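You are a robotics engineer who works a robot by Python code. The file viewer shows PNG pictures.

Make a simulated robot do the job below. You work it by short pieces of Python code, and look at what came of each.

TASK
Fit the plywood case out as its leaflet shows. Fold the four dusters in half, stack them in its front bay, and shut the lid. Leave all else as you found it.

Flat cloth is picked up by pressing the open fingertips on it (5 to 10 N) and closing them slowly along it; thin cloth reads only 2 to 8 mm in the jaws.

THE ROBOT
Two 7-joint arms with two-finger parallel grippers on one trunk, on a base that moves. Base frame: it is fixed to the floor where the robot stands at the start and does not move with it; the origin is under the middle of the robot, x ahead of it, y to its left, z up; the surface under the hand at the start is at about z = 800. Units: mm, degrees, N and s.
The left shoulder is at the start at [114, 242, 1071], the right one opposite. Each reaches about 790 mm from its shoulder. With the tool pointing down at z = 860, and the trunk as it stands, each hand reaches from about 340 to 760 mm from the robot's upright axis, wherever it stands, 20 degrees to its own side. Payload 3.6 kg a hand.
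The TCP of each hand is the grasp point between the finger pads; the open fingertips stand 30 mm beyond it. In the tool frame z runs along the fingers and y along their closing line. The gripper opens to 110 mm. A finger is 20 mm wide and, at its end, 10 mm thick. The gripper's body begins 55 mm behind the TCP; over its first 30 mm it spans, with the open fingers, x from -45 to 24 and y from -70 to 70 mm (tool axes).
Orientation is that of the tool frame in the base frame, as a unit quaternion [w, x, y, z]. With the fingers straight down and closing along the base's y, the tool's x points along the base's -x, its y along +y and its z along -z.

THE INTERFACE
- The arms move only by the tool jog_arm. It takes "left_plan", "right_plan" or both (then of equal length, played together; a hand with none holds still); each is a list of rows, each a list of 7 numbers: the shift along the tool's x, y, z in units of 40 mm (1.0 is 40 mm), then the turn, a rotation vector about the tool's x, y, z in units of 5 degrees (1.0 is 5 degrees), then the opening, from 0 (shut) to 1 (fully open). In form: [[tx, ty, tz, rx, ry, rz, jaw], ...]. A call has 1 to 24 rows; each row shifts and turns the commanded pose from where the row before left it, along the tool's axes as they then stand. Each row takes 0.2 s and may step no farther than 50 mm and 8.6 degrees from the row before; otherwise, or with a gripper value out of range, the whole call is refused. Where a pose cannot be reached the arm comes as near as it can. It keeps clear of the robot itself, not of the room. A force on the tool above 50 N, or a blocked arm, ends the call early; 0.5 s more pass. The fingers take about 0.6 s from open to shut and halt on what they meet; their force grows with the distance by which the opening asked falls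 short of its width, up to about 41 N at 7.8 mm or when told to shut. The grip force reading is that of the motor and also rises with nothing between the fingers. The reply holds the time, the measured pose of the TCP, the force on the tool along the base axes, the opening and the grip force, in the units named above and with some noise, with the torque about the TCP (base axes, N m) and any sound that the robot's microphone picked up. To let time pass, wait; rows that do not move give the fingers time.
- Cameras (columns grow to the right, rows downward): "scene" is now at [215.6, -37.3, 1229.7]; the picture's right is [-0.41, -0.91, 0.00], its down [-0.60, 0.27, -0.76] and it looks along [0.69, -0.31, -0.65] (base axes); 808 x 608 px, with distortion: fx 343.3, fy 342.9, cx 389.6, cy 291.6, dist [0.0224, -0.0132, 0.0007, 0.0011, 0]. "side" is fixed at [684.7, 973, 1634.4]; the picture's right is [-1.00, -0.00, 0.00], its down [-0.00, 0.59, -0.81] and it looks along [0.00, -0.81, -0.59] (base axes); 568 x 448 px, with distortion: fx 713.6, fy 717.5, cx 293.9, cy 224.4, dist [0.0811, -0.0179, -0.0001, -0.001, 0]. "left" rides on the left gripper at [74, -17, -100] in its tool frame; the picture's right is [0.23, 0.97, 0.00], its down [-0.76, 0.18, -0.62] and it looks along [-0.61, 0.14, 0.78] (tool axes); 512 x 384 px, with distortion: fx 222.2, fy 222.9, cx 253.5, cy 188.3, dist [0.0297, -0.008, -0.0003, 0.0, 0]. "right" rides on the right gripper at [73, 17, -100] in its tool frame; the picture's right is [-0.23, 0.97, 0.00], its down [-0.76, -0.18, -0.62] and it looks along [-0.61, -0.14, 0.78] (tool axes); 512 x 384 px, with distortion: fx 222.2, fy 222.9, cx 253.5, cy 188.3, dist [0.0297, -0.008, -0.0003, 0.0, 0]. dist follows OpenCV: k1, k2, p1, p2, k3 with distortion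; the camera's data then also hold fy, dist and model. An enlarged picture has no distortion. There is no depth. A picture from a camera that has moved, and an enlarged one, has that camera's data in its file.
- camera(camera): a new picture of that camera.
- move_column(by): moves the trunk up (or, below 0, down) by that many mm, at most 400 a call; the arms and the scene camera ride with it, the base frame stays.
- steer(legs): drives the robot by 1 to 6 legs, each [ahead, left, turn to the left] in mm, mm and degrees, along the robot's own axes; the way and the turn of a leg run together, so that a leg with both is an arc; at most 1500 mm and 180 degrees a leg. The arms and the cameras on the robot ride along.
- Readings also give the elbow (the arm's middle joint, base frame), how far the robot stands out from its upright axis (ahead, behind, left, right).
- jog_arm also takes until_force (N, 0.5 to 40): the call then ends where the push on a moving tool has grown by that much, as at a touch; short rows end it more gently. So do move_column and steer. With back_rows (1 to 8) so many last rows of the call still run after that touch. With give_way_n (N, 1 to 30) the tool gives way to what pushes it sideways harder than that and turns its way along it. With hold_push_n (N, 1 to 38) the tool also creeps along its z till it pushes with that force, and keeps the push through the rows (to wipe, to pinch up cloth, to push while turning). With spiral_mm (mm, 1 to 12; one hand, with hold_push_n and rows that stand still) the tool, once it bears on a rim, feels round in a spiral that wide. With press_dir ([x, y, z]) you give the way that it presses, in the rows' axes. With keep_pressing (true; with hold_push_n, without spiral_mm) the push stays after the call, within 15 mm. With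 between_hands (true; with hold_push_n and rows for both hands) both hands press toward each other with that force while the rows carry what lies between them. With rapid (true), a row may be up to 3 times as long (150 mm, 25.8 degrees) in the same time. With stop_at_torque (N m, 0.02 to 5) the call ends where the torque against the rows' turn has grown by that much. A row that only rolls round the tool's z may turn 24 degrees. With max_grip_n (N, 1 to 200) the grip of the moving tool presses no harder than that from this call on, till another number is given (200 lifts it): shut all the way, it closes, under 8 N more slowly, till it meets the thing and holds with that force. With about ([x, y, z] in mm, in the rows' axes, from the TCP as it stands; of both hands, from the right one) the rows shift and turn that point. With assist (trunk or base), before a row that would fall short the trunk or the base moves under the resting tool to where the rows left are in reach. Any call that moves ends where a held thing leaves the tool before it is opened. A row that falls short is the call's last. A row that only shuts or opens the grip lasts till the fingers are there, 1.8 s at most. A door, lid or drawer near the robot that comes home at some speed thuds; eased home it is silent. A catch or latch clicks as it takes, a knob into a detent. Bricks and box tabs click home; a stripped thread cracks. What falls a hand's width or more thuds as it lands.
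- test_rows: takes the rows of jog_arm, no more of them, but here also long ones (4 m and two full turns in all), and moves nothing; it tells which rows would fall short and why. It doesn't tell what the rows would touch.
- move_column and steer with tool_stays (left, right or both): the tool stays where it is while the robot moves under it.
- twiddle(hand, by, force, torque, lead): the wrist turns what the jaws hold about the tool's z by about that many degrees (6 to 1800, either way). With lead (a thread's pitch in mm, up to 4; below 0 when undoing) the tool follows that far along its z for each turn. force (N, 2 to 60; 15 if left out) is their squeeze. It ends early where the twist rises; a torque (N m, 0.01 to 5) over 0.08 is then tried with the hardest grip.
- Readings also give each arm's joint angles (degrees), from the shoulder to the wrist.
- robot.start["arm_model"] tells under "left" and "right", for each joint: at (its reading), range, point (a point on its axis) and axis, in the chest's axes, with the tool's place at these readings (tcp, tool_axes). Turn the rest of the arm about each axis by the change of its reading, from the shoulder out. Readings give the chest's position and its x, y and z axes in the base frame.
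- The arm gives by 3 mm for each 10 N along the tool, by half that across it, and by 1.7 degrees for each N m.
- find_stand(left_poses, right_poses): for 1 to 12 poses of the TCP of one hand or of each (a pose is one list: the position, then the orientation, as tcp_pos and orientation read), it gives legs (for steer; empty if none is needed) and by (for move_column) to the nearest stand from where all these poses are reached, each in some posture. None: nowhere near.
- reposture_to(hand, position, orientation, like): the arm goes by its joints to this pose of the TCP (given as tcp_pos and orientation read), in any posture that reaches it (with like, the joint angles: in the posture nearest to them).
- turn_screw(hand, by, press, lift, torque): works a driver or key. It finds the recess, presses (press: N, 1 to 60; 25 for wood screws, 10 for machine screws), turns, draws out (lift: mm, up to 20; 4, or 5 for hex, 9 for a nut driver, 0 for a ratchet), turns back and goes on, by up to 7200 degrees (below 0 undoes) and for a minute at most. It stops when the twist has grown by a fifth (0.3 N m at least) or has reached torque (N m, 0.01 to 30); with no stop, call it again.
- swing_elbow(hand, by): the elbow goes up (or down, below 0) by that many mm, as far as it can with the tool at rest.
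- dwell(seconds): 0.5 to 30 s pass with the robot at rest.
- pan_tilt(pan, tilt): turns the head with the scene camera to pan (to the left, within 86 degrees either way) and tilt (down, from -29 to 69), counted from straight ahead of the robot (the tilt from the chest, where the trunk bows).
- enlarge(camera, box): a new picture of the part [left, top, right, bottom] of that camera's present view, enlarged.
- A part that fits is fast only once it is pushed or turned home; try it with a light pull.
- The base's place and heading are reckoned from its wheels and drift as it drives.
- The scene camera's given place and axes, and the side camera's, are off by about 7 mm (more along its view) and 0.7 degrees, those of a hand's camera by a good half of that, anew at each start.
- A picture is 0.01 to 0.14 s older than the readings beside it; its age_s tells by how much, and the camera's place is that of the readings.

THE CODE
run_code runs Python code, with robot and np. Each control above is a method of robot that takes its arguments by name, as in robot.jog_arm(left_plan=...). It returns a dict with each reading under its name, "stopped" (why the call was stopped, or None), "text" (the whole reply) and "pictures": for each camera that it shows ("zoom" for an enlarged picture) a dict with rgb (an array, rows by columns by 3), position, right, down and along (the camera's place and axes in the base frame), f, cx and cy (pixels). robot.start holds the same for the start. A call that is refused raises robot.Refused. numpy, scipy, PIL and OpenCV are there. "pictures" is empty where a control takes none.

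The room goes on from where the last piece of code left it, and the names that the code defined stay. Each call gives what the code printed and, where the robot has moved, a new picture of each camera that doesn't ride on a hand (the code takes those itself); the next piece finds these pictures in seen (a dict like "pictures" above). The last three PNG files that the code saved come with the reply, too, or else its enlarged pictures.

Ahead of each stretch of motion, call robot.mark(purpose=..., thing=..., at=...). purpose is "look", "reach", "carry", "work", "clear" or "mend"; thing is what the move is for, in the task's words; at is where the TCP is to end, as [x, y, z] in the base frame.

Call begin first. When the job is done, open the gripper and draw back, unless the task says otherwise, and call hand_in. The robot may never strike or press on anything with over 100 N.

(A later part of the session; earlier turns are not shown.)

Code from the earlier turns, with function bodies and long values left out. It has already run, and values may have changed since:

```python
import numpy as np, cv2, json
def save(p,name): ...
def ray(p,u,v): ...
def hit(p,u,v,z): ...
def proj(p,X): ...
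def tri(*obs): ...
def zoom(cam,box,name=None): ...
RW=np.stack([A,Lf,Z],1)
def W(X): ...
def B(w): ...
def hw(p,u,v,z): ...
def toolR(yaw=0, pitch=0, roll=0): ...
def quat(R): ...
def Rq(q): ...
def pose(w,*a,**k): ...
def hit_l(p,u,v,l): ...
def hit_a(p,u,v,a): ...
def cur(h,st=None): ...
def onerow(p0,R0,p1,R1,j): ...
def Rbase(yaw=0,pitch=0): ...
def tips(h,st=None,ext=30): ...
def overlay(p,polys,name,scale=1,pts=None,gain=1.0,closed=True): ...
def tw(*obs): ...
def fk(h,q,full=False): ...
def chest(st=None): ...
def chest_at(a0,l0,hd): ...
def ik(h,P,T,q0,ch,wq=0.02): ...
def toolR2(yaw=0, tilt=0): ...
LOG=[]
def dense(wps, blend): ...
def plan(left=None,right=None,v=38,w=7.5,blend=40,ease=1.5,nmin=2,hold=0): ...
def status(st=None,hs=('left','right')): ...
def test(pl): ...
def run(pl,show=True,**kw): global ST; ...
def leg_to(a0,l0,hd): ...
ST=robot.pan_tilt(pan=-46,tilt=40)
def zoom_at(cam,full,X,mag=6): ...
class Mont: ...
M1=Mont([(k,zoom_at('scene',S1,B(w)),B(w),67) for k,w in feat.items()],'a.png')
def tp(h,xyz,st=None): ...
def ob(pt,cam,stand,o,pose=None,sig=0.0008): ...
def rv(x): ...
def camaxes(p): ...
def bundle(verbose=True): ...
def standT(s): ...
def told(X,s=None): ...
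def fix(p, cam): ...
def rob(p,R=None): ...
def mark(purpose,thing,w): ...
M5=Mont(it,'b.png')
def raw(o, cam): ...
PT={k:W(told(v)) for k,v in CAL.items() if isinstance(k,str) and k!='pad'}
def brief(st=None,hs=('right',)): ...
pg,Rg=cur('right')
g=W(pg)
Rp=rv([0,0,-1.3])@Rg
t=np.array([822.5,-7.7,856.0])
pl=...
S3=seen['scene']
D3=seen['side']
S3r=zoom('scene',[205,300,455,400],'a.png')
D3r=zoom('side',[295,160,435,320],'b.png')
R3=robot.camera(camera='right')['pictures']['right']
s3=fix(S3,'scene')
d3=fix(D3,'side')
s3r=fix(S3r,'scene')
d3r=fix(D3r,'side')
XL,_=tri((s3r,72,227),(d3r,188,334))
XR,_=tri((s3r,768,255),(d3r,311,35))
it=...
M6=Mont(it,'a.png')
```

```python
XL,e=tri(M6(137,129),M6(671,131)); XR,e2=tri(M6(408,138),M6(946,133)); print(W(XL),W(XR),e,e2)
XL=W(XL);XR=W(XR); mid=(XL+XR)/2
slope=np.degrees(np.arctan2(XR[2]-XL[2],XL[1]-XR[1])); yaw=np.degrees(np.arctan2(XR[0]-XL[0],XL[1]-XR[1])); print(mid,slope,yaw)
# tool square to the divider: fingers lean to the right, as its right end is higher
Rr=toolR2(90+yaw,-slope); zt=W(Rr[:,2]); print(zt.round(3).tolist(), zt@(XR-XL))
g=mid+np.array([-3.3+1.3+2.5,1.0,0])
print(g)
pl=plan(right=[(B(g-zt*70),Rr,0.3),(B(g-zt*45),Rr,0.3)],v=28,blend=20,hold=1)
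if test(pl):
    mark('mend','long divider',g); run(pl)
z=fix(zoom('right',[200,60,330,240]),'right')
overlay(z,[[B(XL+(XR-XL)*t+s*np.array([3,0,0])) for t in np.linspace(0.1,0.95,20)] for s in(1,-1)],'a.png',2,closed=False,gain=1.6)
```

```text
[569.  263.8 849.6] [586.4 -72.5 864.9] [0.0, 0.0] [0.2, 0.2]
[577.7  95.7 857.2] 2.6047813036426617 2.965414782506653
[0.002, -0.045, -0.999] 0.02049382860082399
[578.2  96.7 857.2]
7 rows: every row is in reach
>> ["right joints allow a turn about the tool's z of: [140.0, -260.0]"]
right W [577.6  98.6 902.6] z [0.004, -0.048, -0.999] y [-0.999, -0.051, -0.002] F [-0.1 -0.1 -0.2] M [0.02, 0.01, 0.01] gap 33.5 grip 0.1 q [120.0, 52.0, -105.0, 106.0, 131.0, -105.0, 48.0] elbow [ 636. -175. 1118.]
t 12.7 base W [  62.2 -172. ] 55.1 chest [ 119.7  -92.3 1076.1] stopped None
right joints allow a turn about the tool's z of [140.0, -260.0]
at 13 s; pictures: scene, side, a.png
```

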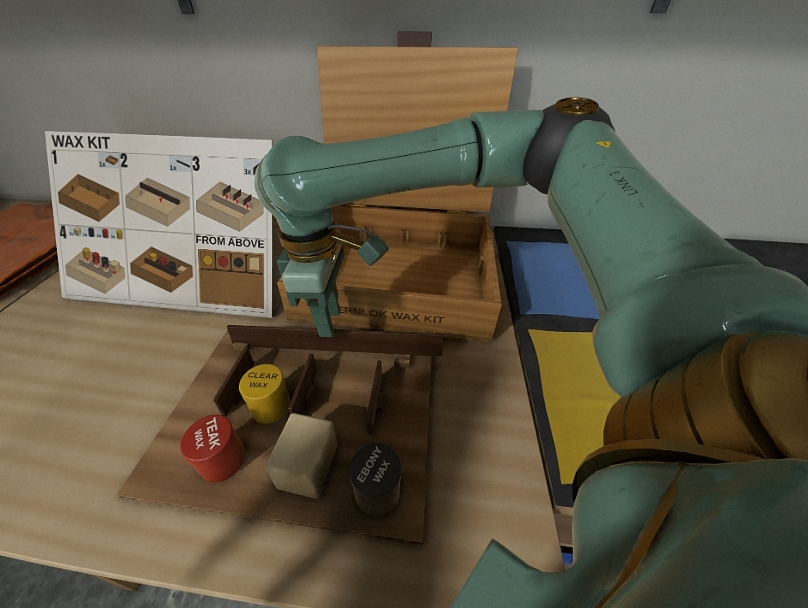

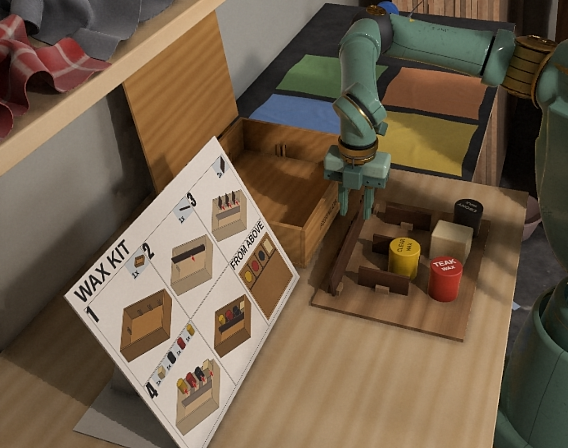

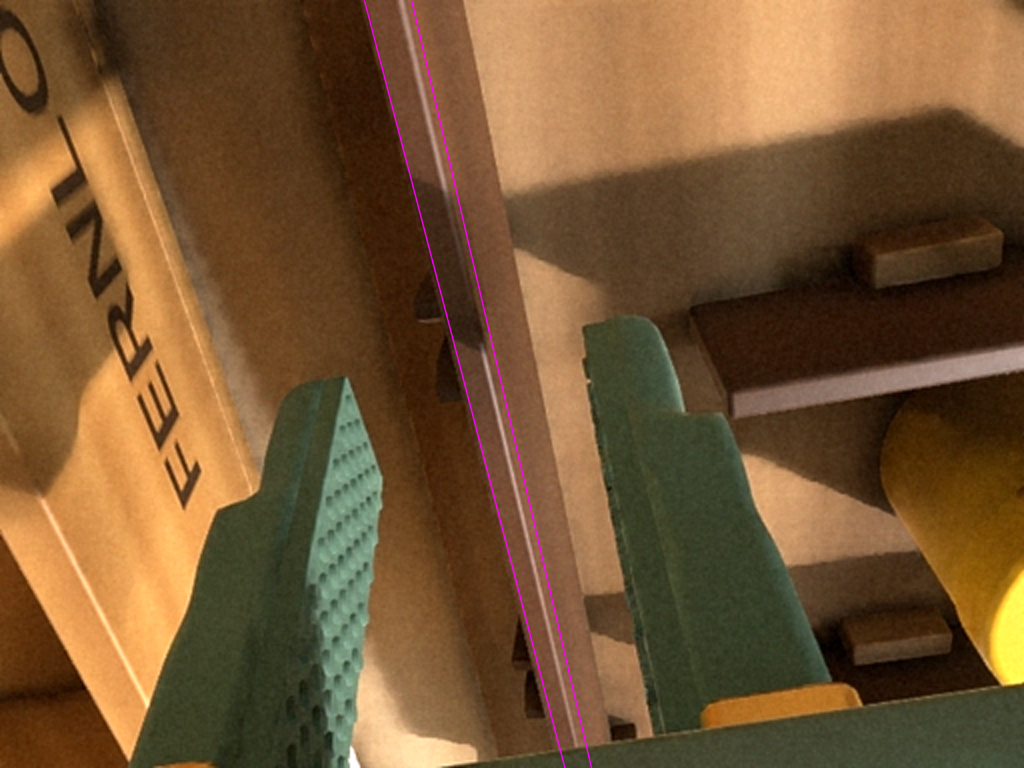

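```python
b1=hw(z,465/2,0,822); b2=hw(z,520/2,310/2,819.5); b3=hw(z,603/2,745/2,814); print(b1,b2,b3)
ab=np.interp(96,[b1[1],b2[1],b3[1]],[b1[0],b2[0],b3[0]])+3; print('bottom centre a',ab)
g=np.array([ab+2.7,96.7,858.0]); assert abs(g[0]-578)<3
pl=plan(right=[(B(g-zt*15),Rr,0.27),(B(g),Rr,0.24)],v=20,blend=10)
pl['right_plan']+=[[0,0,0,0,0,0,0.15],[0,0,0,0,0,0,0.0],[0,0,0,0,0,0,0.0],[0,0,0,0,0,0,0.0]]
run(pl)
R4=robot.camera(camera='right')['pictures']['right']; overlay(R4,[],'a.png',2,gain=1.4)
zoom('side',[295,160,435,320],'b.png');
```

```text
[571.7  48.7 822. ] [570.4 104.1 819.5] [565.6 238.9 814. ]
bottom centre a 573.5900722021661
>> ['left_mean force: [0.07, -0.05, 0.03]', 'right_mean force: [0.12, 0.06, 0.18]', "right joints allow a turn about the tool's z of: [140.0, -250.0]"]
right W [576.7  97.2 857.6] z [0.002, -0.042, -0.999] y [-0.999, -0.049, 0.001] F [0.  0.  0.1] M [0.03, 0.0, -0.02] gap 10.9 grip 41.6 q [114.0, 53.0, -105.0, 107.0, 124.0, -99.0, 46.0] elbow [ 639. -174. 1095.]
t 15.0 base W [  62.2 -172. ] 55.1 chest [ 119.7  -92.3 1076.1] stopped None
left_mean force [0.07, -0.05, 0.03]
right_mean force [0.12, 0.06, 0.18]
right joints allow a turn about the tool's z of [140.0, -250.0]
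at 15 s; pictures: scene, side, a.png, b.png
```

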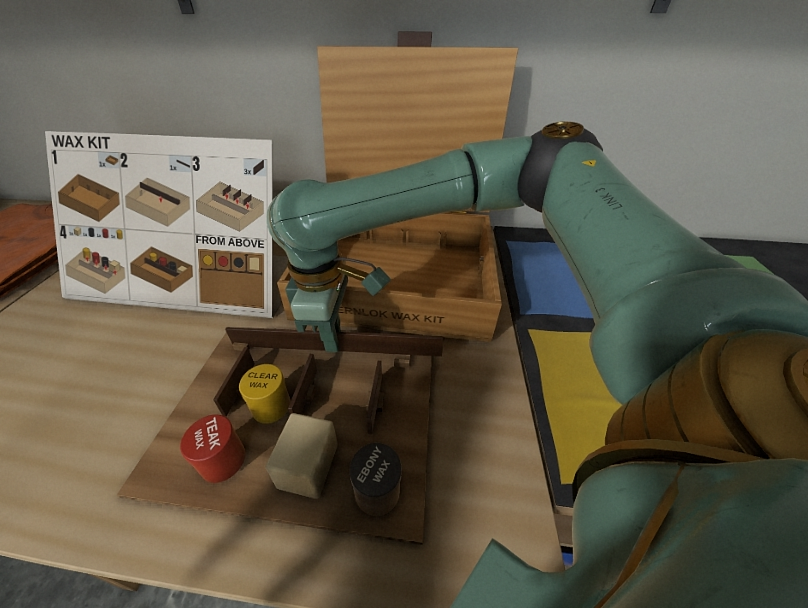

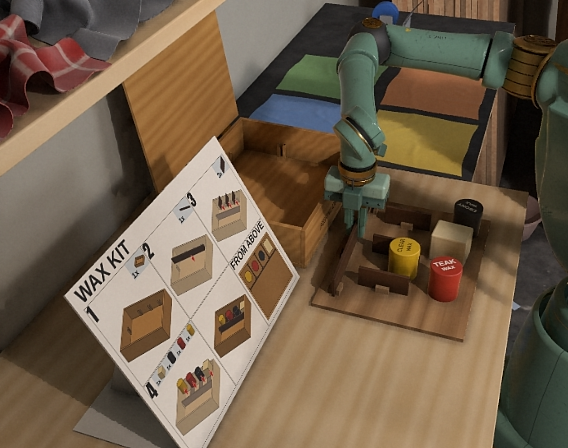

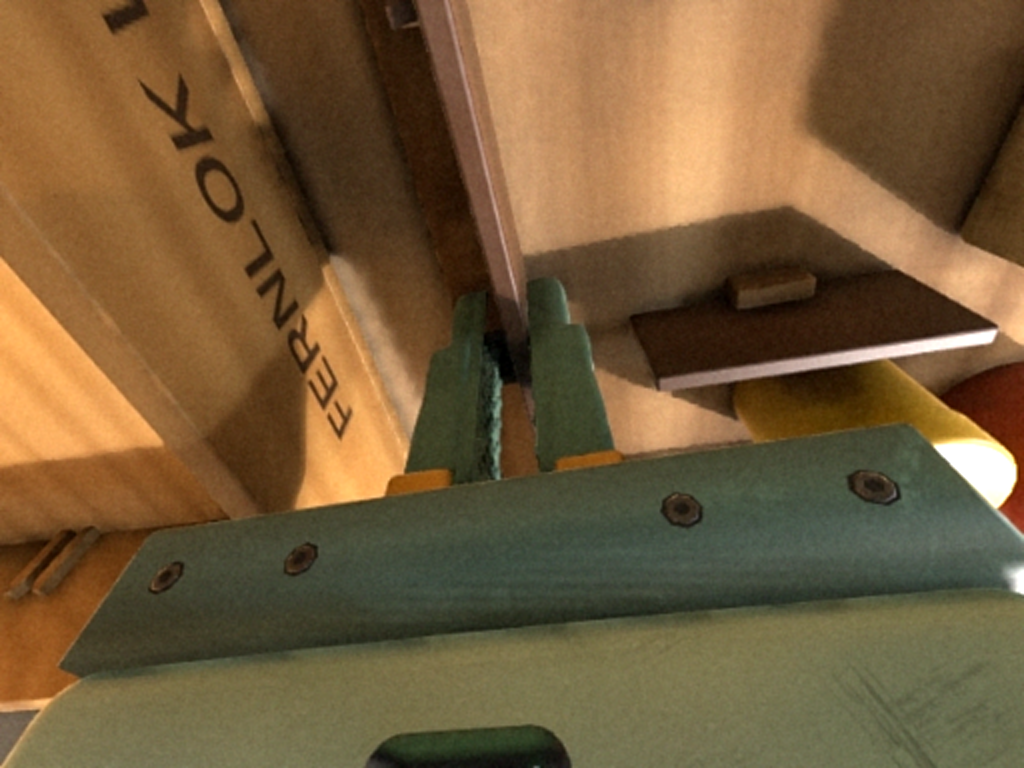

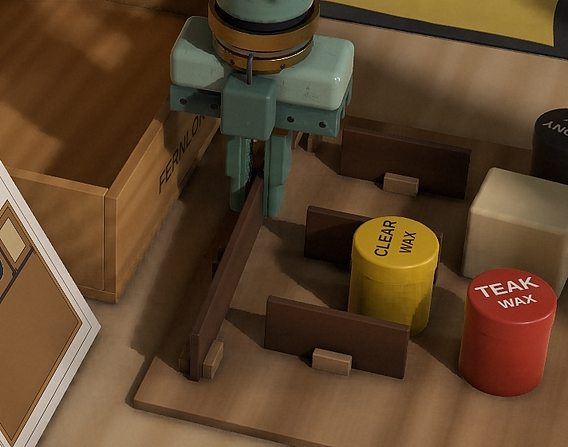

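```python
pg,Rg=cur('right'); g=W(pg)
mark('carry','long divider',[825,23,851])
pl=plan(right=[(B(g+[0,0,28]),Rg)],v=6,ease=1.5,hold=2)
run(pl)
zoom('scene',[205,300,455,400],'a.png');
```

```text
>> ['left_mean force: [0.07, -0.04, 0.03]', 'right_mean force: [0.19, 0.21, -0.72]', "right joints allow a turn about the tool's z of: [140.0, -250.0]"]
right W [577.   96.9 885.4] z [0.002, -0.042, -0.999] y [-0.999, -0.049, 0.001] F [ 0.2  0.3 -0.7] M [-0.05, 0.02, -0.01] gap 10.9 grip 40.6 q [117.0, 53.0, -105.0, 107.0, 128.0, -103.0, 47.0] elbow [ 638. -176. 1108.]
t 16.9 base W [  62.2 -172. ] 55.1 chest [ 119.7  -92.2 1076.1] stopped None
left_mean force [0.07, -0.04, 0.03]
right_mean force [0.19, 0.21, -0.72]
right joints allow a turn about the tool's z of [140.0, -250.0]
at 17 s; pictures: scene, side, a.png
```

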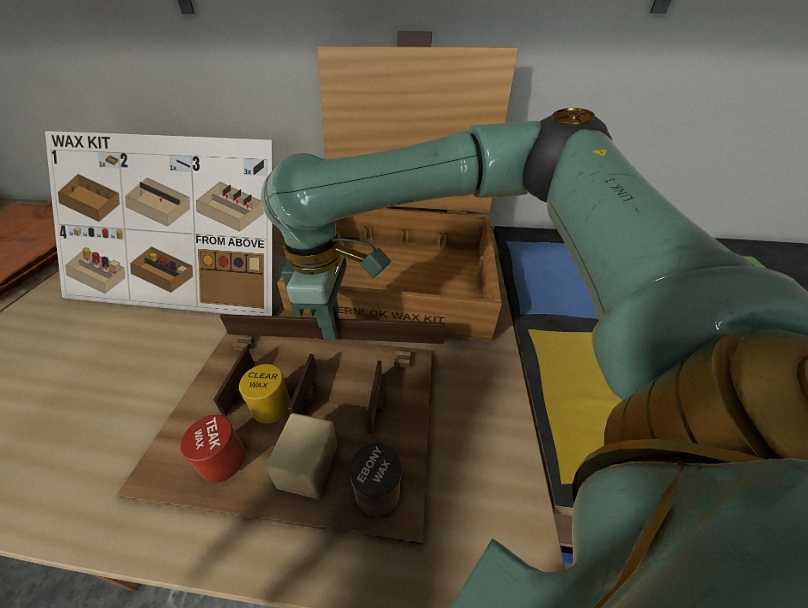

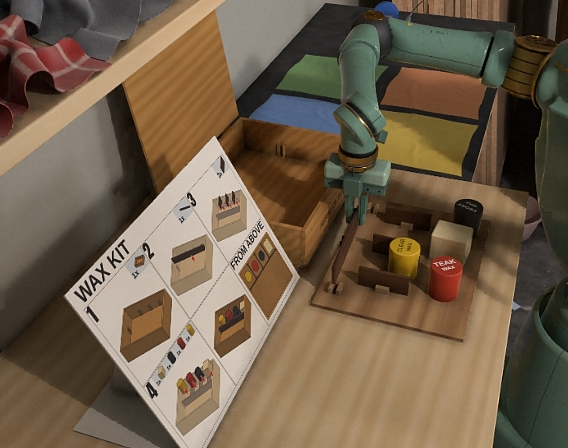

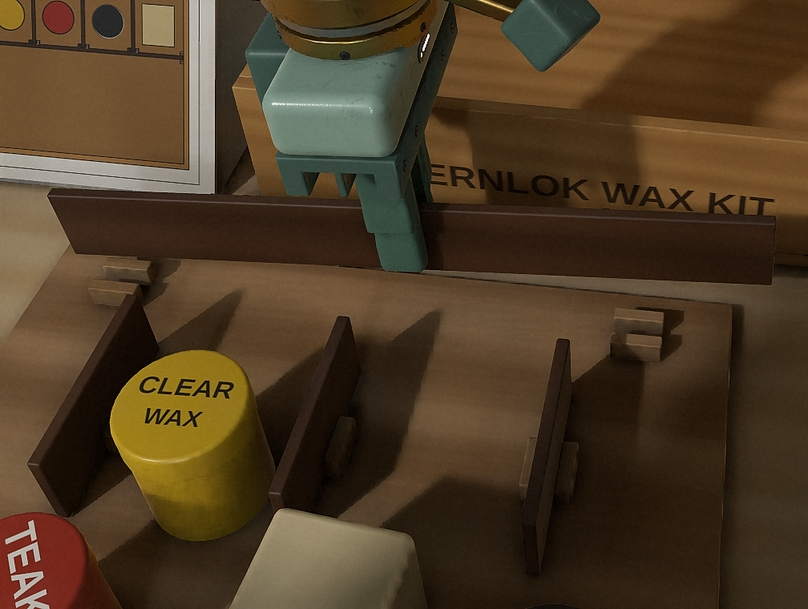

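```python
def T2W(xyz,h='right'): return W(tp(h,xyz))
def W2T(w,h='right'):
    p,R=cur(h); return R.T@(B(w)-p)
def crops(pts,cams=('scene','side'),half=67,name='a.png',mag=6):
    it=[]
    for c in cams:
        full=fix(robot.camera(camera=c)['pictures'][c],c)
        for k,w in pts.items():
            it.append((c+' '+k,fix(zoom_at(c,full,B(w),mag),c),B(w),half))
    return Mont(it,name)
M=crops({'L':T2W([-168,2.6,0]),'R':T2W([168,2.6,0])})
```

```text
at 17 s; pictures: a.png
```

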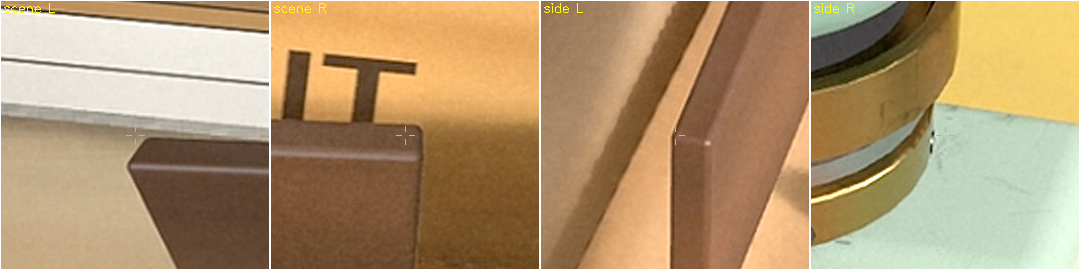

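```python
XL,e=tri(M(136,152),M(691,140)); tL=W2T(W(XL)); print(W(XL),tL,e)
def on_tool_plane(o,axis,val,h='right'):
    org,d=ray(*o); p,R=cur(h); org=R.T@(org-p); d=R.T@d; return org+d*(val-org[axis])/d[axis]
tR=on_tool_plane(M(422,141),1,tL[1]); print(tR, np.linalg.norm(tR-tL))
tmid=(tL+tR)/2; sl=np.degrees(np.arctan2(tR[2]-tL[2],tR[0]-tL[0])); print(tmid,sl)
Rp=toolR2(90.12,0)
t=np.array([822.0,23.05,850.0])-W(Rp@np.array([tmid[0],2.6,tmid[2]])); t[0]+=0.8; print(t)
pl=plan(right=[(B([590,45,950]),Rp),(B([770,t[1],950]),Rp),(B(t+[0,0,84]),Rp)],v=28,blend=[40,40],ease=2.5,hold=1)
if test(pl): run(pl)
M=crops({'L':T2W([-168,2.6,0]),'R':T2W([168,2.6,0]),'Lb':T2W([-168,5.6,38]),'Rb':T2W([168,5.6,38])})
```

```text
[564.1 263.6 877.4] [-167.3    4.7    1. ] [0.0, 0.0]
[169.8   4.7  -1.2] 337.1112765217232
[ 1.3  4.7 -0.1] -0.3749140423969825
[825.4  24.3 849.9]
15 rows: every row is in reach
>> ["right joints allow a turn about the tool's z of: [180.0, -190.0]"]
right W [825.8  25.5 933.5] z [-0.002, -0.003, -1.0] y [-1.0, -0.007, 0.002] F [-0.1  0.2 -0.6] M [-0.02, -0.01, 0.0] gap 10.9 grip 41.5 q [117.0, 57.0, -100.0, 58.0, 133.0, -114.0, 3.0] elbow [ 640. -196. 1105.]
t 20.2 base W [  62.2 -172. ] 55.1 chest [ 119.9  -92.1 1075.7] stopped None
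right joints allow a turn about the tool's z of [180.0, -190.0]
at 20 s; pictures: scene, side, a.png
```

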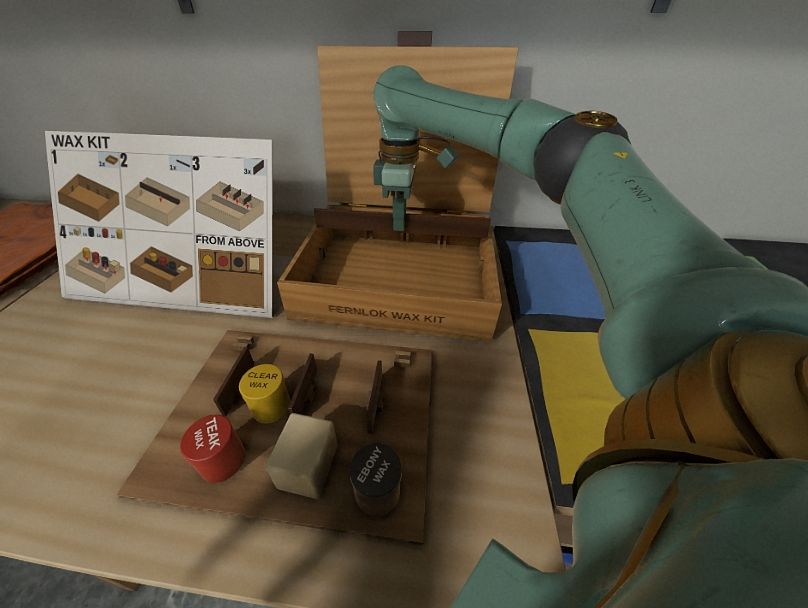

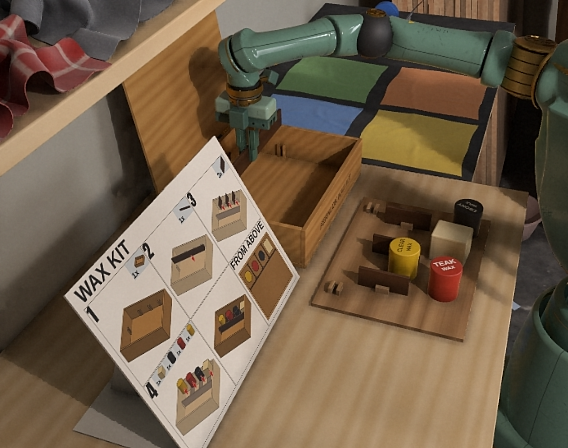

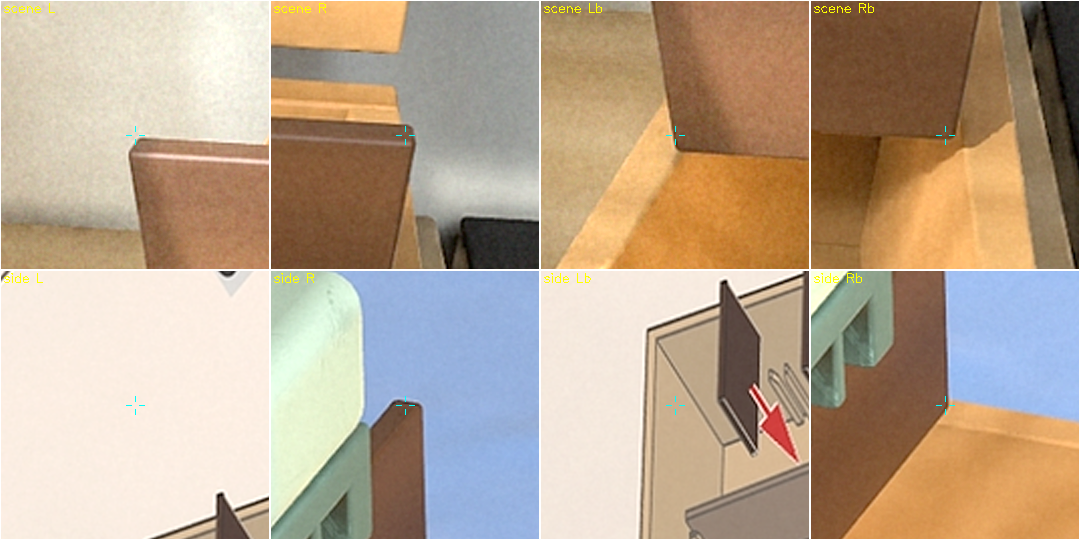

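```python
print('R top',tw(M(413,134),M(408,402)),'R bot near',tw(M(957,139),M(948,408)))
for a in (818,820,822): print('L top',hit_a(*M(134,145),a+3),'L bot near',hit_a(*M(676,151),a))
print('right wall inner',hw(*M(964,150),890.1),hw(*M(977,260),890.1),'outer',hw(*M(1004,100),890.1),hw(*M(1028,250),890.1))
print('left wall inner',hw(*M(678,160),890.1),hw(*M(622,250),890.1),'outer',hw(*M(660,112),890.1),hw(*M(560,265),890.1))
# left slot from the earlier crop (near rib top, far rib top), and right slot likewise
def fx(o,cam): return (fix(o[0],cam),o[1],o[2])
for n,xy in dict(Lnear_in=(911,722),Lnear_wall=(875,722),Lfar_in=(937,670),Lfar_wall=(903,668),Rnear_in=(630,711),Rnear_wall=(667,711),Rfar_in=(627,649),Rfar_wall=(661,649)).items(): print(n,hw(*fx(M1(*xy),'scene'),848.3))
print(T2W([-168,2.6,0]),T2W([168,2.6,0]))
```

```text
R top (array([ 824.3, -143.6,  934.2]), [0.1, 0.1]) R bot near (array([ 821.6, -144.6,  894.8]), [0.4, 0.4])
L top [821.  193.5 931.7] L bot near [818.  193.2 892.5]
L top [823.  194.3 930.7] L bot near [820.  194.  891.3]
L top [825.  195.1 929.6] L bot near [822.  194.9 890.2]
right wall inner [ 827.2 -147.   890.1] [ 794.5 -147.   890.1] outer [ 844.  -154.4  890.1] [ 798.6 -155.   890.1]
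left wall inner [819.3 193.6 890.1] [789.9 193.5 890.1] outer [834.5 201.8 890.1] [783.9 201.8 890.1]
Lnear_in [813.2 186.7 848.3]
Lnear_wall [812.3 193.  848.3]
Lfar_in [830.2 187.3 848.3]
Lfar_wall [830.  193.5 848.3]
Rnear_in [ 812.5 -140.7  848.3]
Rnear_wall [ 813.4 -146.7  848.3]
Rfar_in [ 830.7 -141.1  848.3]
Rfar_wall [ 831.5 -146.6  848.3]
[822.1 193.5 933. ] [ 824.4 -142.5  934.1]
at 20 s; pictures: none, as the robot has not moved
```

```python
def dR(ra=0,rl=0,rz=0): return RW@rv([ra,rl,rz])@RW.T
def rel(dws,h='right',v=10,**kw):
    # dws: list of (delta in table frame from the present pose, rotation (ra,rl,rz) or None, jaw)
    p,R=cur(h); wps=[]
    for x in dws:
        wps.append((p+B(x[0]), None if len(x)<2 or x[1] is None else dR(*x[1])@R, None if len(x)<3 else x[2]))
    return plan(**{h:wps},v=v,**kw)
pl=rel([([-0.9,-1.7,0],(0.45,0,-0.42)),([-0.9,-1.7,-40],(0.45,0,-0.42))],v=5,blend=0,w=0.4,ease=1,hold=1)
run(pl,until_force=4)
M=crops({'Lb':T2W([-160,5.6,38]),'Rb':T2W([165,5.6,38]),'L':T2W([-168,2.6,0]),'R':T2W([168,2.6,0])})
```

```text
>> ["right joints allow a turn about the tool's z of: [180.0, -180.0]"]
right W [825.1  23.6 893.8] z [-0.003, 0.002, -1.0] y [-1.0, 0.002, 0.003] F [-0.2  0.2 -0.8] M [-0.03, -0.04, 0.01] gap 10.9 grip 40.9 q [112.0, 58.0, -99.0, 60.0, 129.0, -108.0, 1.0] elbow [ 641. -202. 1088.]
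t 22.8 base W [  62.2 -172. ] 55.1 chest [ 119.9  -92.1 1075.7] stopped None
right joints allow a turn about the tool's z of [180.0, -180.0]
at 23 s; pictures: scene, side, a.png
```

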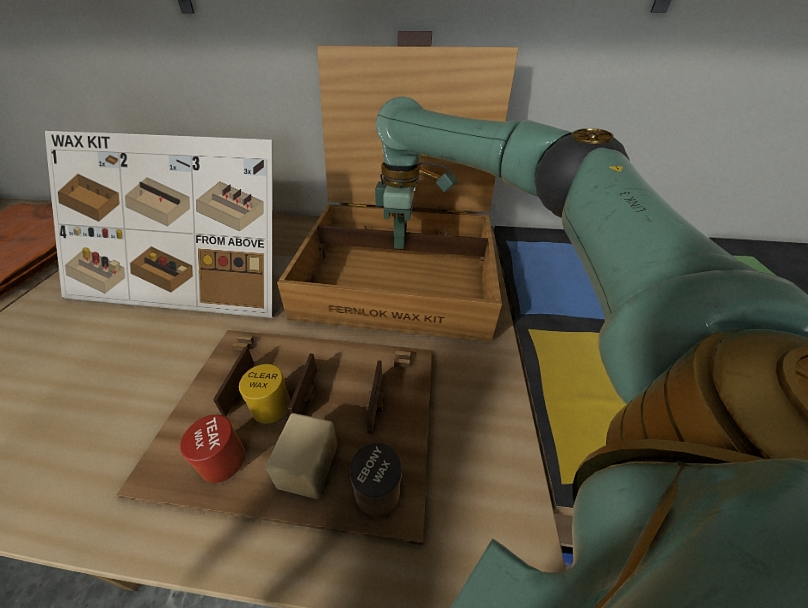

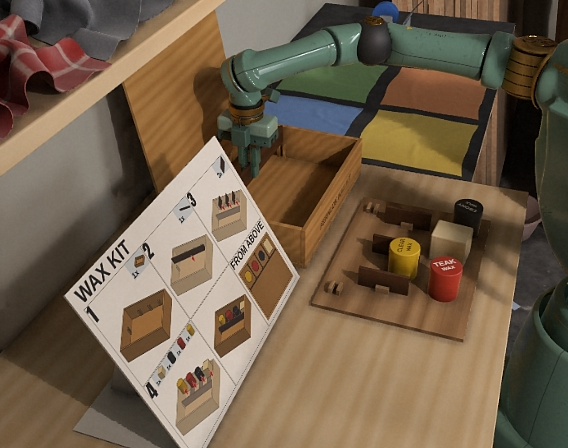

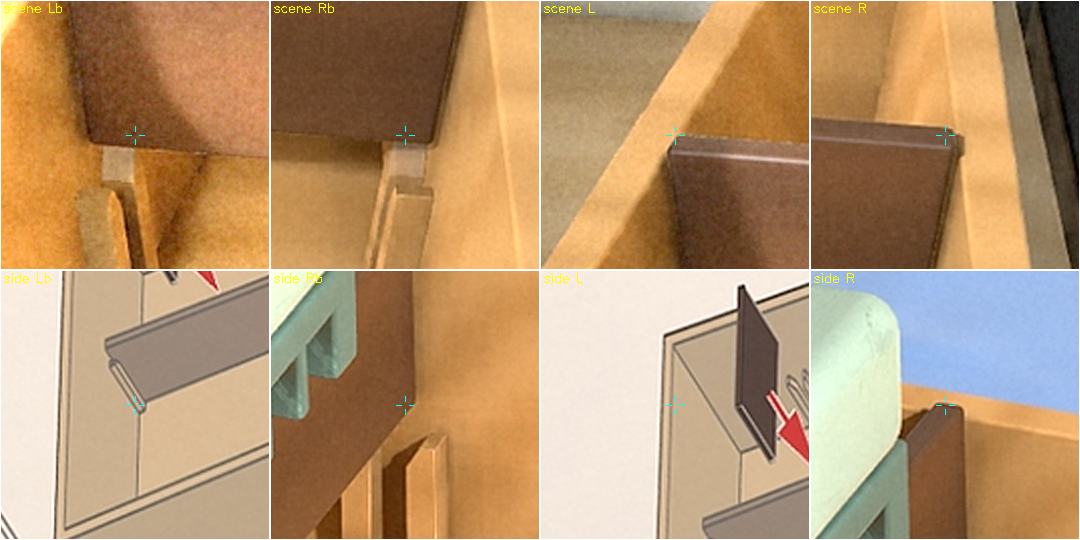

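```python
mark('work','long divider',[825,23.6,850])
pl=rel([([0,0,-47],None)],v=4,ease=1)
run(pl,until_force=8)
M=crops({'Lb':[822,188,820],'Rb':[822,-141,820],'L':[822,188,848],'R':[822,-141,848]})
```

```text
>> ["right joints allow a turn about the tool's z of: [180.0, -170.0]", "stopped in row 13 (right hand): the force on the tool changed by as much as was asked; the commanded pose now lies on the row's line, as far along as the tool got"]
STOPPED stopped in row 13 (right hand): the force on the tool changed by as much as was asked; the commanded pose now lies on the row's line, as far along as the tool got
right W [825.   24.6 853.8] z [0.005, 0.004, -1.0] y [-1.0, 0.002, -0.005] F [1.5 0.8 2. ] M [-0.01, -0.11, 0.01] gap 10.9 grip 41.2 q [106.0, 58.0, -98.0, 60.0, 125.0, -101.0, -2.0] elbow [ 642. -200. 1071.]
t 26.0 base W [  62.2 -172. ] 55.1 chest [ 119.7  -92.  1075.6] stopped stopped in row 13 (right hand): the force on the tool changed by as much as was asked; the commanded pose now lies on the row's line, as far along as the tool got
right joints allow a turn about the tool's z of [180.0, -170.0]
stopped in row 13 (right hand) the force on the tool changed by as much as was asked; the commanded pose now lies on the row's line, as far along as the tool got
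at 26 s; pictures: scene, side, a.png
```

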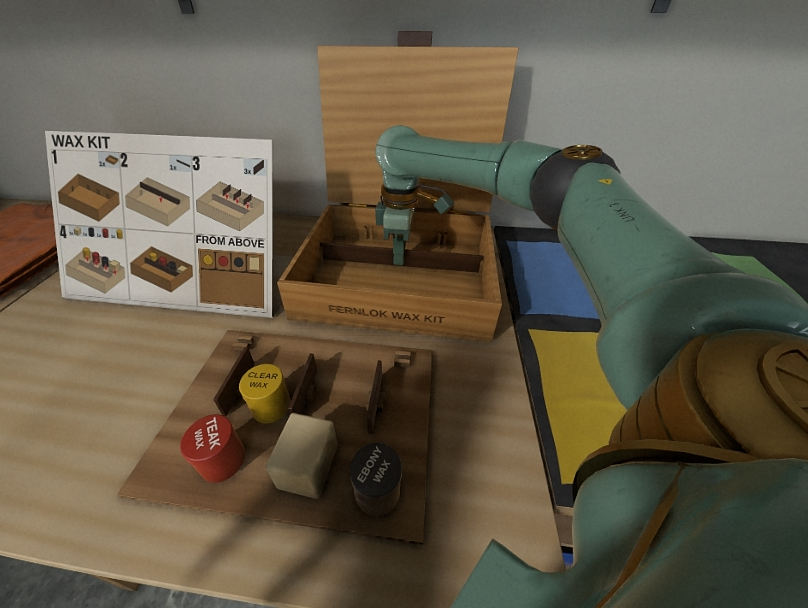

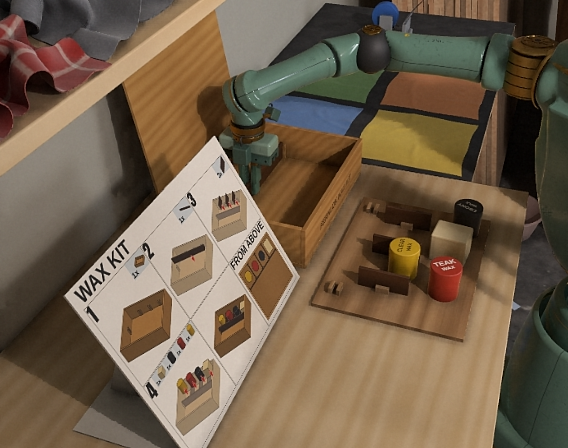

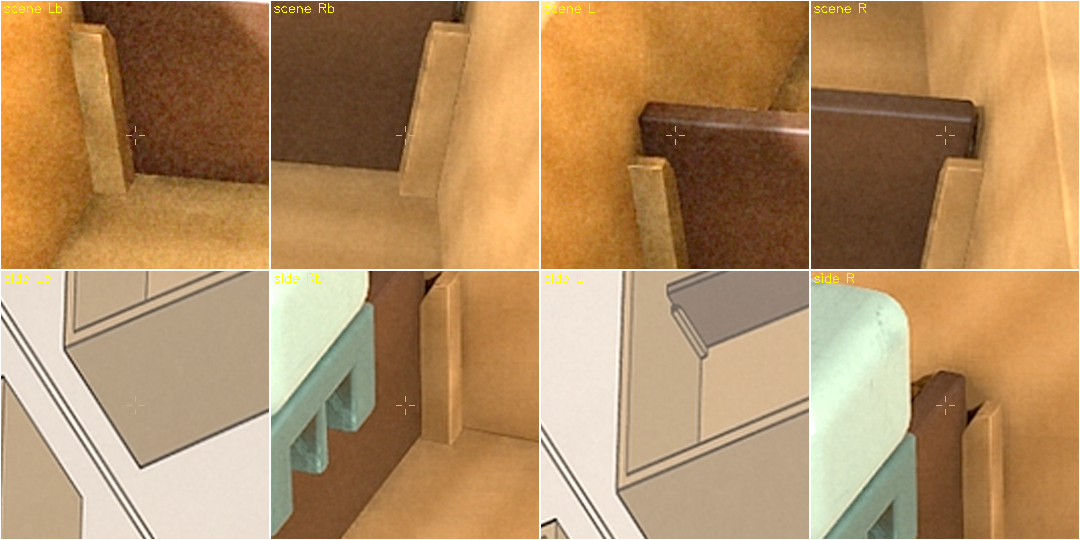

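```python
print('rib foot L',hit_a(*M(126,195),812.7),'rail bottom L',hit_a(*M(140,174),818.6),'rib foot R',hit_a(*M(400,195),812.9),'rail bottom R',hit_a(*M(398,170),819.1))
print('rail top L',hit_a(*M(645,112),821.6),'R',hit_a(*M(975,110),822.1), tw(M(975,110),M(952,372)))
print('rib foot tri',tw(M(400,195),M(452,444)))
# rear slots, from the earlier crops (rib front faces' chamfer roots)
for i,(xl,xr,y) in enumerate([(108,146,150),(383,421,150),(652,691,150)]):
    o1=fx(raw(M5(xl,y),'scene'),'scene'); o2=fx(raw(M5(xr,y),'scene'),'scene')
    print(i,hit_a(*o1,912.3),hit_a(*o2,912.3))
print('rear foot',hw(*M5(941,399),814.5))
```

```text
rib foot L [812.7 187.6 813.3] rail bottom L [818.6 186.8 813.9] rib foot R [ 812.9 -140.8  813.9] rail bottom R [ 819.1 -140.6  814.6]
rail top L [821.6 192.7 852.5] R [ 822.1 -145.   853.3] (array([ 822.2, -145. ,  853. ]), [0.1, 0.1])
rib foot tri (array([ 812.7, -140.7,  813.9]), [0.2, 0.2])
0 [912.3 112.4 842.1] [912.3 105.  842.8]
1 [912.3  27.1 842.2] [912.3  19.9 842.9]
2 [912.3 -58.1 842.3] [912.3 -65.3 842.9]
rear foot [910.   23.5 814.5]
at 26 s; pictures: none, as the robot has not moved
```

```python
def divgrasp(n,tilt,off=0,depth=19):
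    f,r_=PT[n+'front'],PT[n+'rear']; d=(r_-f)/np.linalg.norm(r_-f); yaw=np.degrees(np.arctan2(d[1],d[0]))
    R=toolR2(1.45,tilt); zt=W(R[:,2])
    c=(f+r_)/2+d*off; tip=c+np.array([0,0,-depth])
    return tip-30*zt,R,zt
g,Rr,zt=divgrasp('d1',20,-3); print(g)
p0=W(cur('right')[0]); R0_=cur('right')[1]
mark('clear','long divider',p0+[0,0,80])
run({'right_plan':[[0,0,0,0,0,0,0.24]]},show=False)
pl=plan(right=[(B(p0+[0,0,50]),R0_),(B([790,30,955]),toolR2(80,2)),(B([600,120,965]),toolR2(25,15)),(B(g-zt*80),Rr,0.2),(B(g-zt*42),Rr,0.2)],v=36,blend=[20,40,50,25],ease=2,hold=1)
if test(pl):
    mark('reach','short divider',g); run(pl)
def divover(n,name='a.png'):
    z=fix(zoom('right',[150,40,370,240]),'right'); f,r_=PT[n+'front'],PT[n+'rear']; e=np.array([0,3,0])
    overlay(z,[[B(f+e),B(r_+e),B(r_-e),B(f-e)]],name,2,gain=1.6); return z
z=divover('d1')
```

```text
[474.6 212.7 859.1]
>> ['left_mean force: [-0.04, -0.1, -0.09]', 'right_mean force: [0.48, 0.21, 0.71]', "right joints allow a turn about the tool's z of: [180.0, -170.0]"]
21 rows: every row is in reach
>> ["right joints allow a turn about the tool's z of: [30.0, -360.0]"]
right W [460.5 211.6 901.5] z [0.336, 0.01, -0.942] y [-0.026, 1.0, 0.001] F [-0.2  0.2  0. ] M [-0.01, -0.03, 0.01] gap 23.0 grip 0.1 q [130.0, 16.0, -119.0, 101.0, 124.0, -94.0, 160.0] elbow [ 543.  -17. 1187.]
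t 30.9 base W [  62.2 -172. ] 55.1 chest [ 119.9  -91.7 1075.1] stopped None
right joints allow a turn about the tool's z of [30.0, -360.0]
at 31 s; pictures: scene, side, a.png
```

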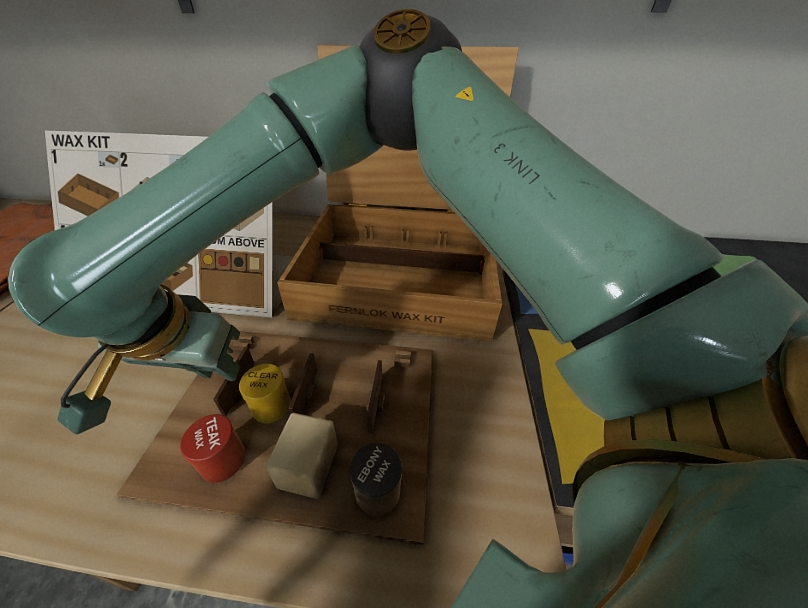

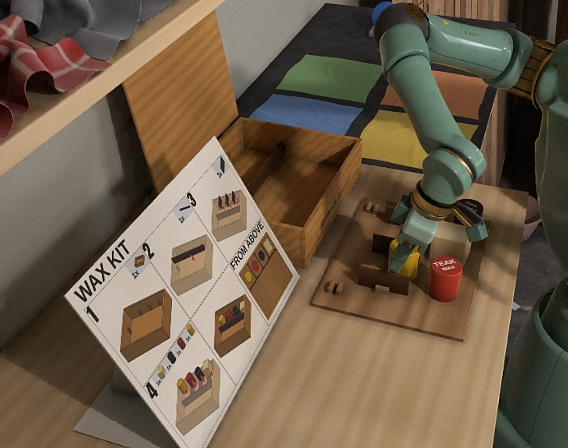

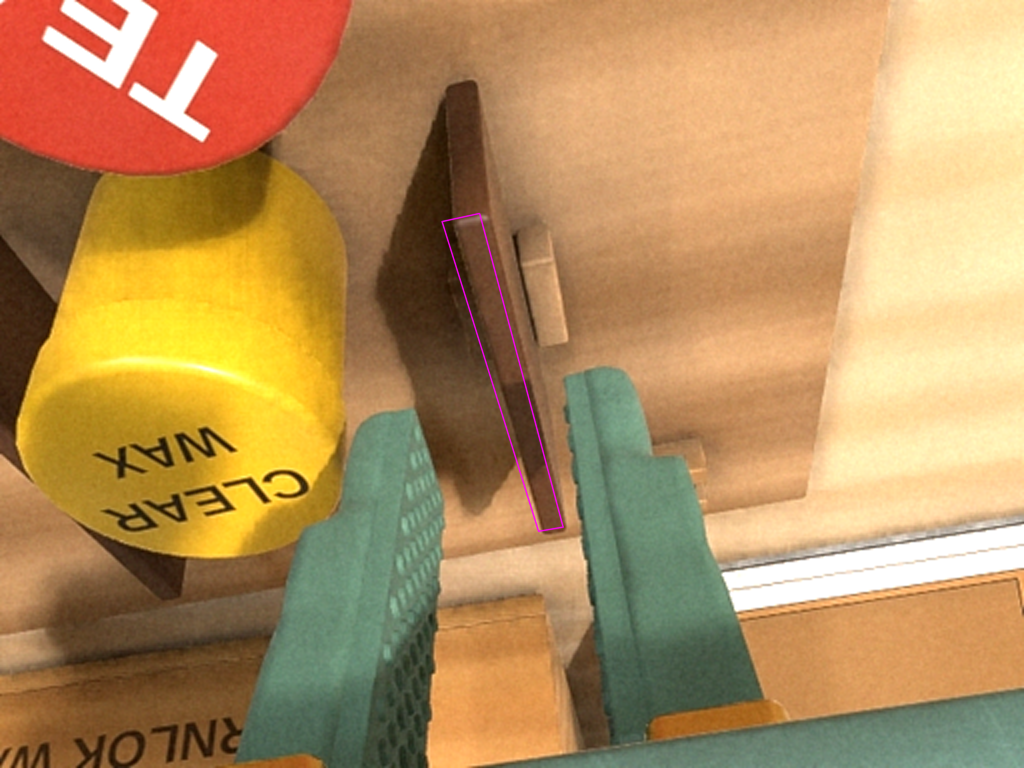

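```python
def h2(z,u,v,zz): return hw(z,u/2-.25,v/2-.25,zz)
f=h2(z,472,218,850.3); r_=h2(z,552,531,850.3); fb=h2(z,461,82,811.5); print(f,r_,fb)
def grasp_from(f,r_,tilt,off=0,depth=19,dl=0):
    d=(r_-f)/np.linalg.norm(r_-f); yaw=np.degrees(np.arctan2(d[1],d[0]))
    R=toolR2(yaw,tilt); zt=W(R[:,2]); tip=(f+r_)/2+d*off+np.array([0,dl,-depth]); print('yaw',yaw)
    return tip-30*zt,R,zt
g,Rr,zt=grasp_from(f,r_,20,-3,dl=(fb[1]-f[1])/2); print(g)
def pick_div(g,Rr,zt,j=0.18):
    pl=plan(right=[(B(g-zt*20),Rr,j),(B(g),Rr,j)],v=16,blend=8)
    pl['right_plan']+=[[0,0,0,0,0,0,0.1],[0,0,0,0,0,0,0.0],[0,0,0,0,0,0,0.0]]
    run(pl)
pick_div(g,Rr,zt)
```

```text
[443.8 213.4 850.3] [532.8 214.7 850.3] [443.8 214.  811.5]
yaw 0.8368451323979683
[475.  214.2 859.5]
>> ['left_mean force: [-0.07, 0.01, -0.04]', 'right_mean force: [0.14, 0.1, 0.73]', "right joints allow a turn about the tool's z of: [30.0, -360.0]"]
right W [474.4 213.9 860.1] z [0.342, 0.006, -0.94] y [-0.018, 1.0, -0.0] F [0.3 0.2 1.5] M [-0.07, -0.01, -0.01] gap 4.7 grip 41.1 q [125.0, 16.0, -121.0, 99.0, 118.0, -91.0, 160.0] elbow [ 549.  -10. 1161.]
t 33.1 base W [  62.2 -172. ] 55.1 chest [ 119.9  -91.8 1075.1] stopped None
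left_mean force [-0.07, 0.01, -0.04]
right_mean force [0.14, 0.1, 0.73]
right joints allow a turn about the tool's z of [30.0, -360.0]
at 33 s; pictures: scene, side
```

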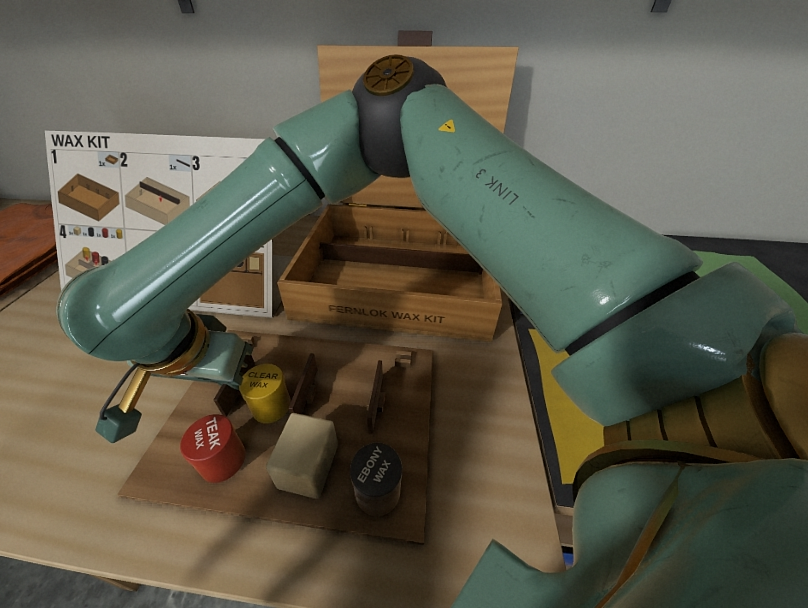

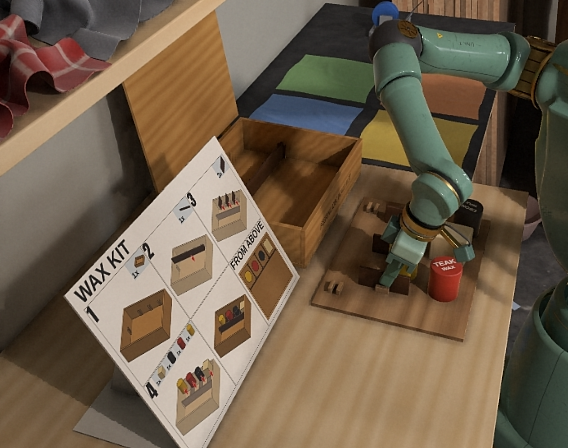

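```python
def hold_div(f,r_):
    global DIVT
    dn=np.array([0,0,-39.0])
    DIVT={k:W2T(w) for k,w in dict(ft=f,rt=r_,fb=f+dn,rb=r_+dn).items()}
    for k in DIVT: DIVT[k][1]=0
def carry_div(slot_l,via,ac=870.5):
    pg,Rg=cur('right'); g=W(pg); y=W(Rg[:,1])
    # turn so that the closing line lies along the case's width and is level
    Rp=dR(-np.degrees(np.arcsin(y[2])),0,0.1-np.degrees(np.arctan2(-y[0],y[1])))@Rg
    cb=W(Rp@(DIVT['fb']+DIVT['rb'])/2)
    t=np.array([ac,slot_l,858.5])-cb
    top=g[2]+94
    mark('carry','short divider',t-[0,0,44])
    p1=plan(right=[(B(g+[0,0,22]),Rg)],v=7,ease=1)['right_plan'][:-1]
    save_=dict(ST); 
    pl=plan(right=[(B(g+[0,0,60]),Rg),(B([g[0]+50,via,top]),Rp),(B([t[0]-45,t[1],top]),Rp),(B([t[0]-4,t[1],t[2]+25]),Rp),(B(t),Rp)],v=32,blend=[25,40,30,15],ease=4,hold=1)
    if test(pl): run(pl)
    return t
hold_div(f,r_); print(DIVT)
t=carry_div(108.9,170); print(t)
def divcheck():
    global M,z
    M=crops({k:T2W(DIVT[k]) for k in('fb','rb','ft','rt')})
    z=fix(zoom('right',[150,10,370,240]),'right'); e=np.array([0,3,0])
    overlay(z,[[tp('right',DIVT[k]+e) for k in('ft','rt','rb','fb')]],'b.png',2,gain=1.6)
divcheck()
```

```text
{'ft': array([32.1,  0. , -1.3]), 'rt': array([-51.5,   0. ,  29.2]), 'fb': array([45.4,  0. , 35.4]), 'rb': array([-38.2,   0. ,  65.8])}
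21 rows: every row is in reach
>> ["right joints allow a turn about the tool's z of: [80.0, -260.0]"]
right W [856.8 108.2 906.8] z [0.342, 0.003, -0.94] y [-0.002, 1.0, 0.003] F [-0.4  0.2 -0.1] M [-0.01, -0.05, 0.0] gap 4.7 grip 40.9 q [116.0, 45.0, -111.0, 53.0, 112.0, -89.0, 91.0] elbow [ 629. -132. 1108.]
t 37.4 base W [  62.2 -172. ] 55.1 chest [ 119.6  -92.2 1077. ] stopped None
right joints allow a turn about the tool's z of [80.0, -260.0]
[856.6 108.9 907.3]
at 37 s; pictures: scene, side, a.png, b.png
```

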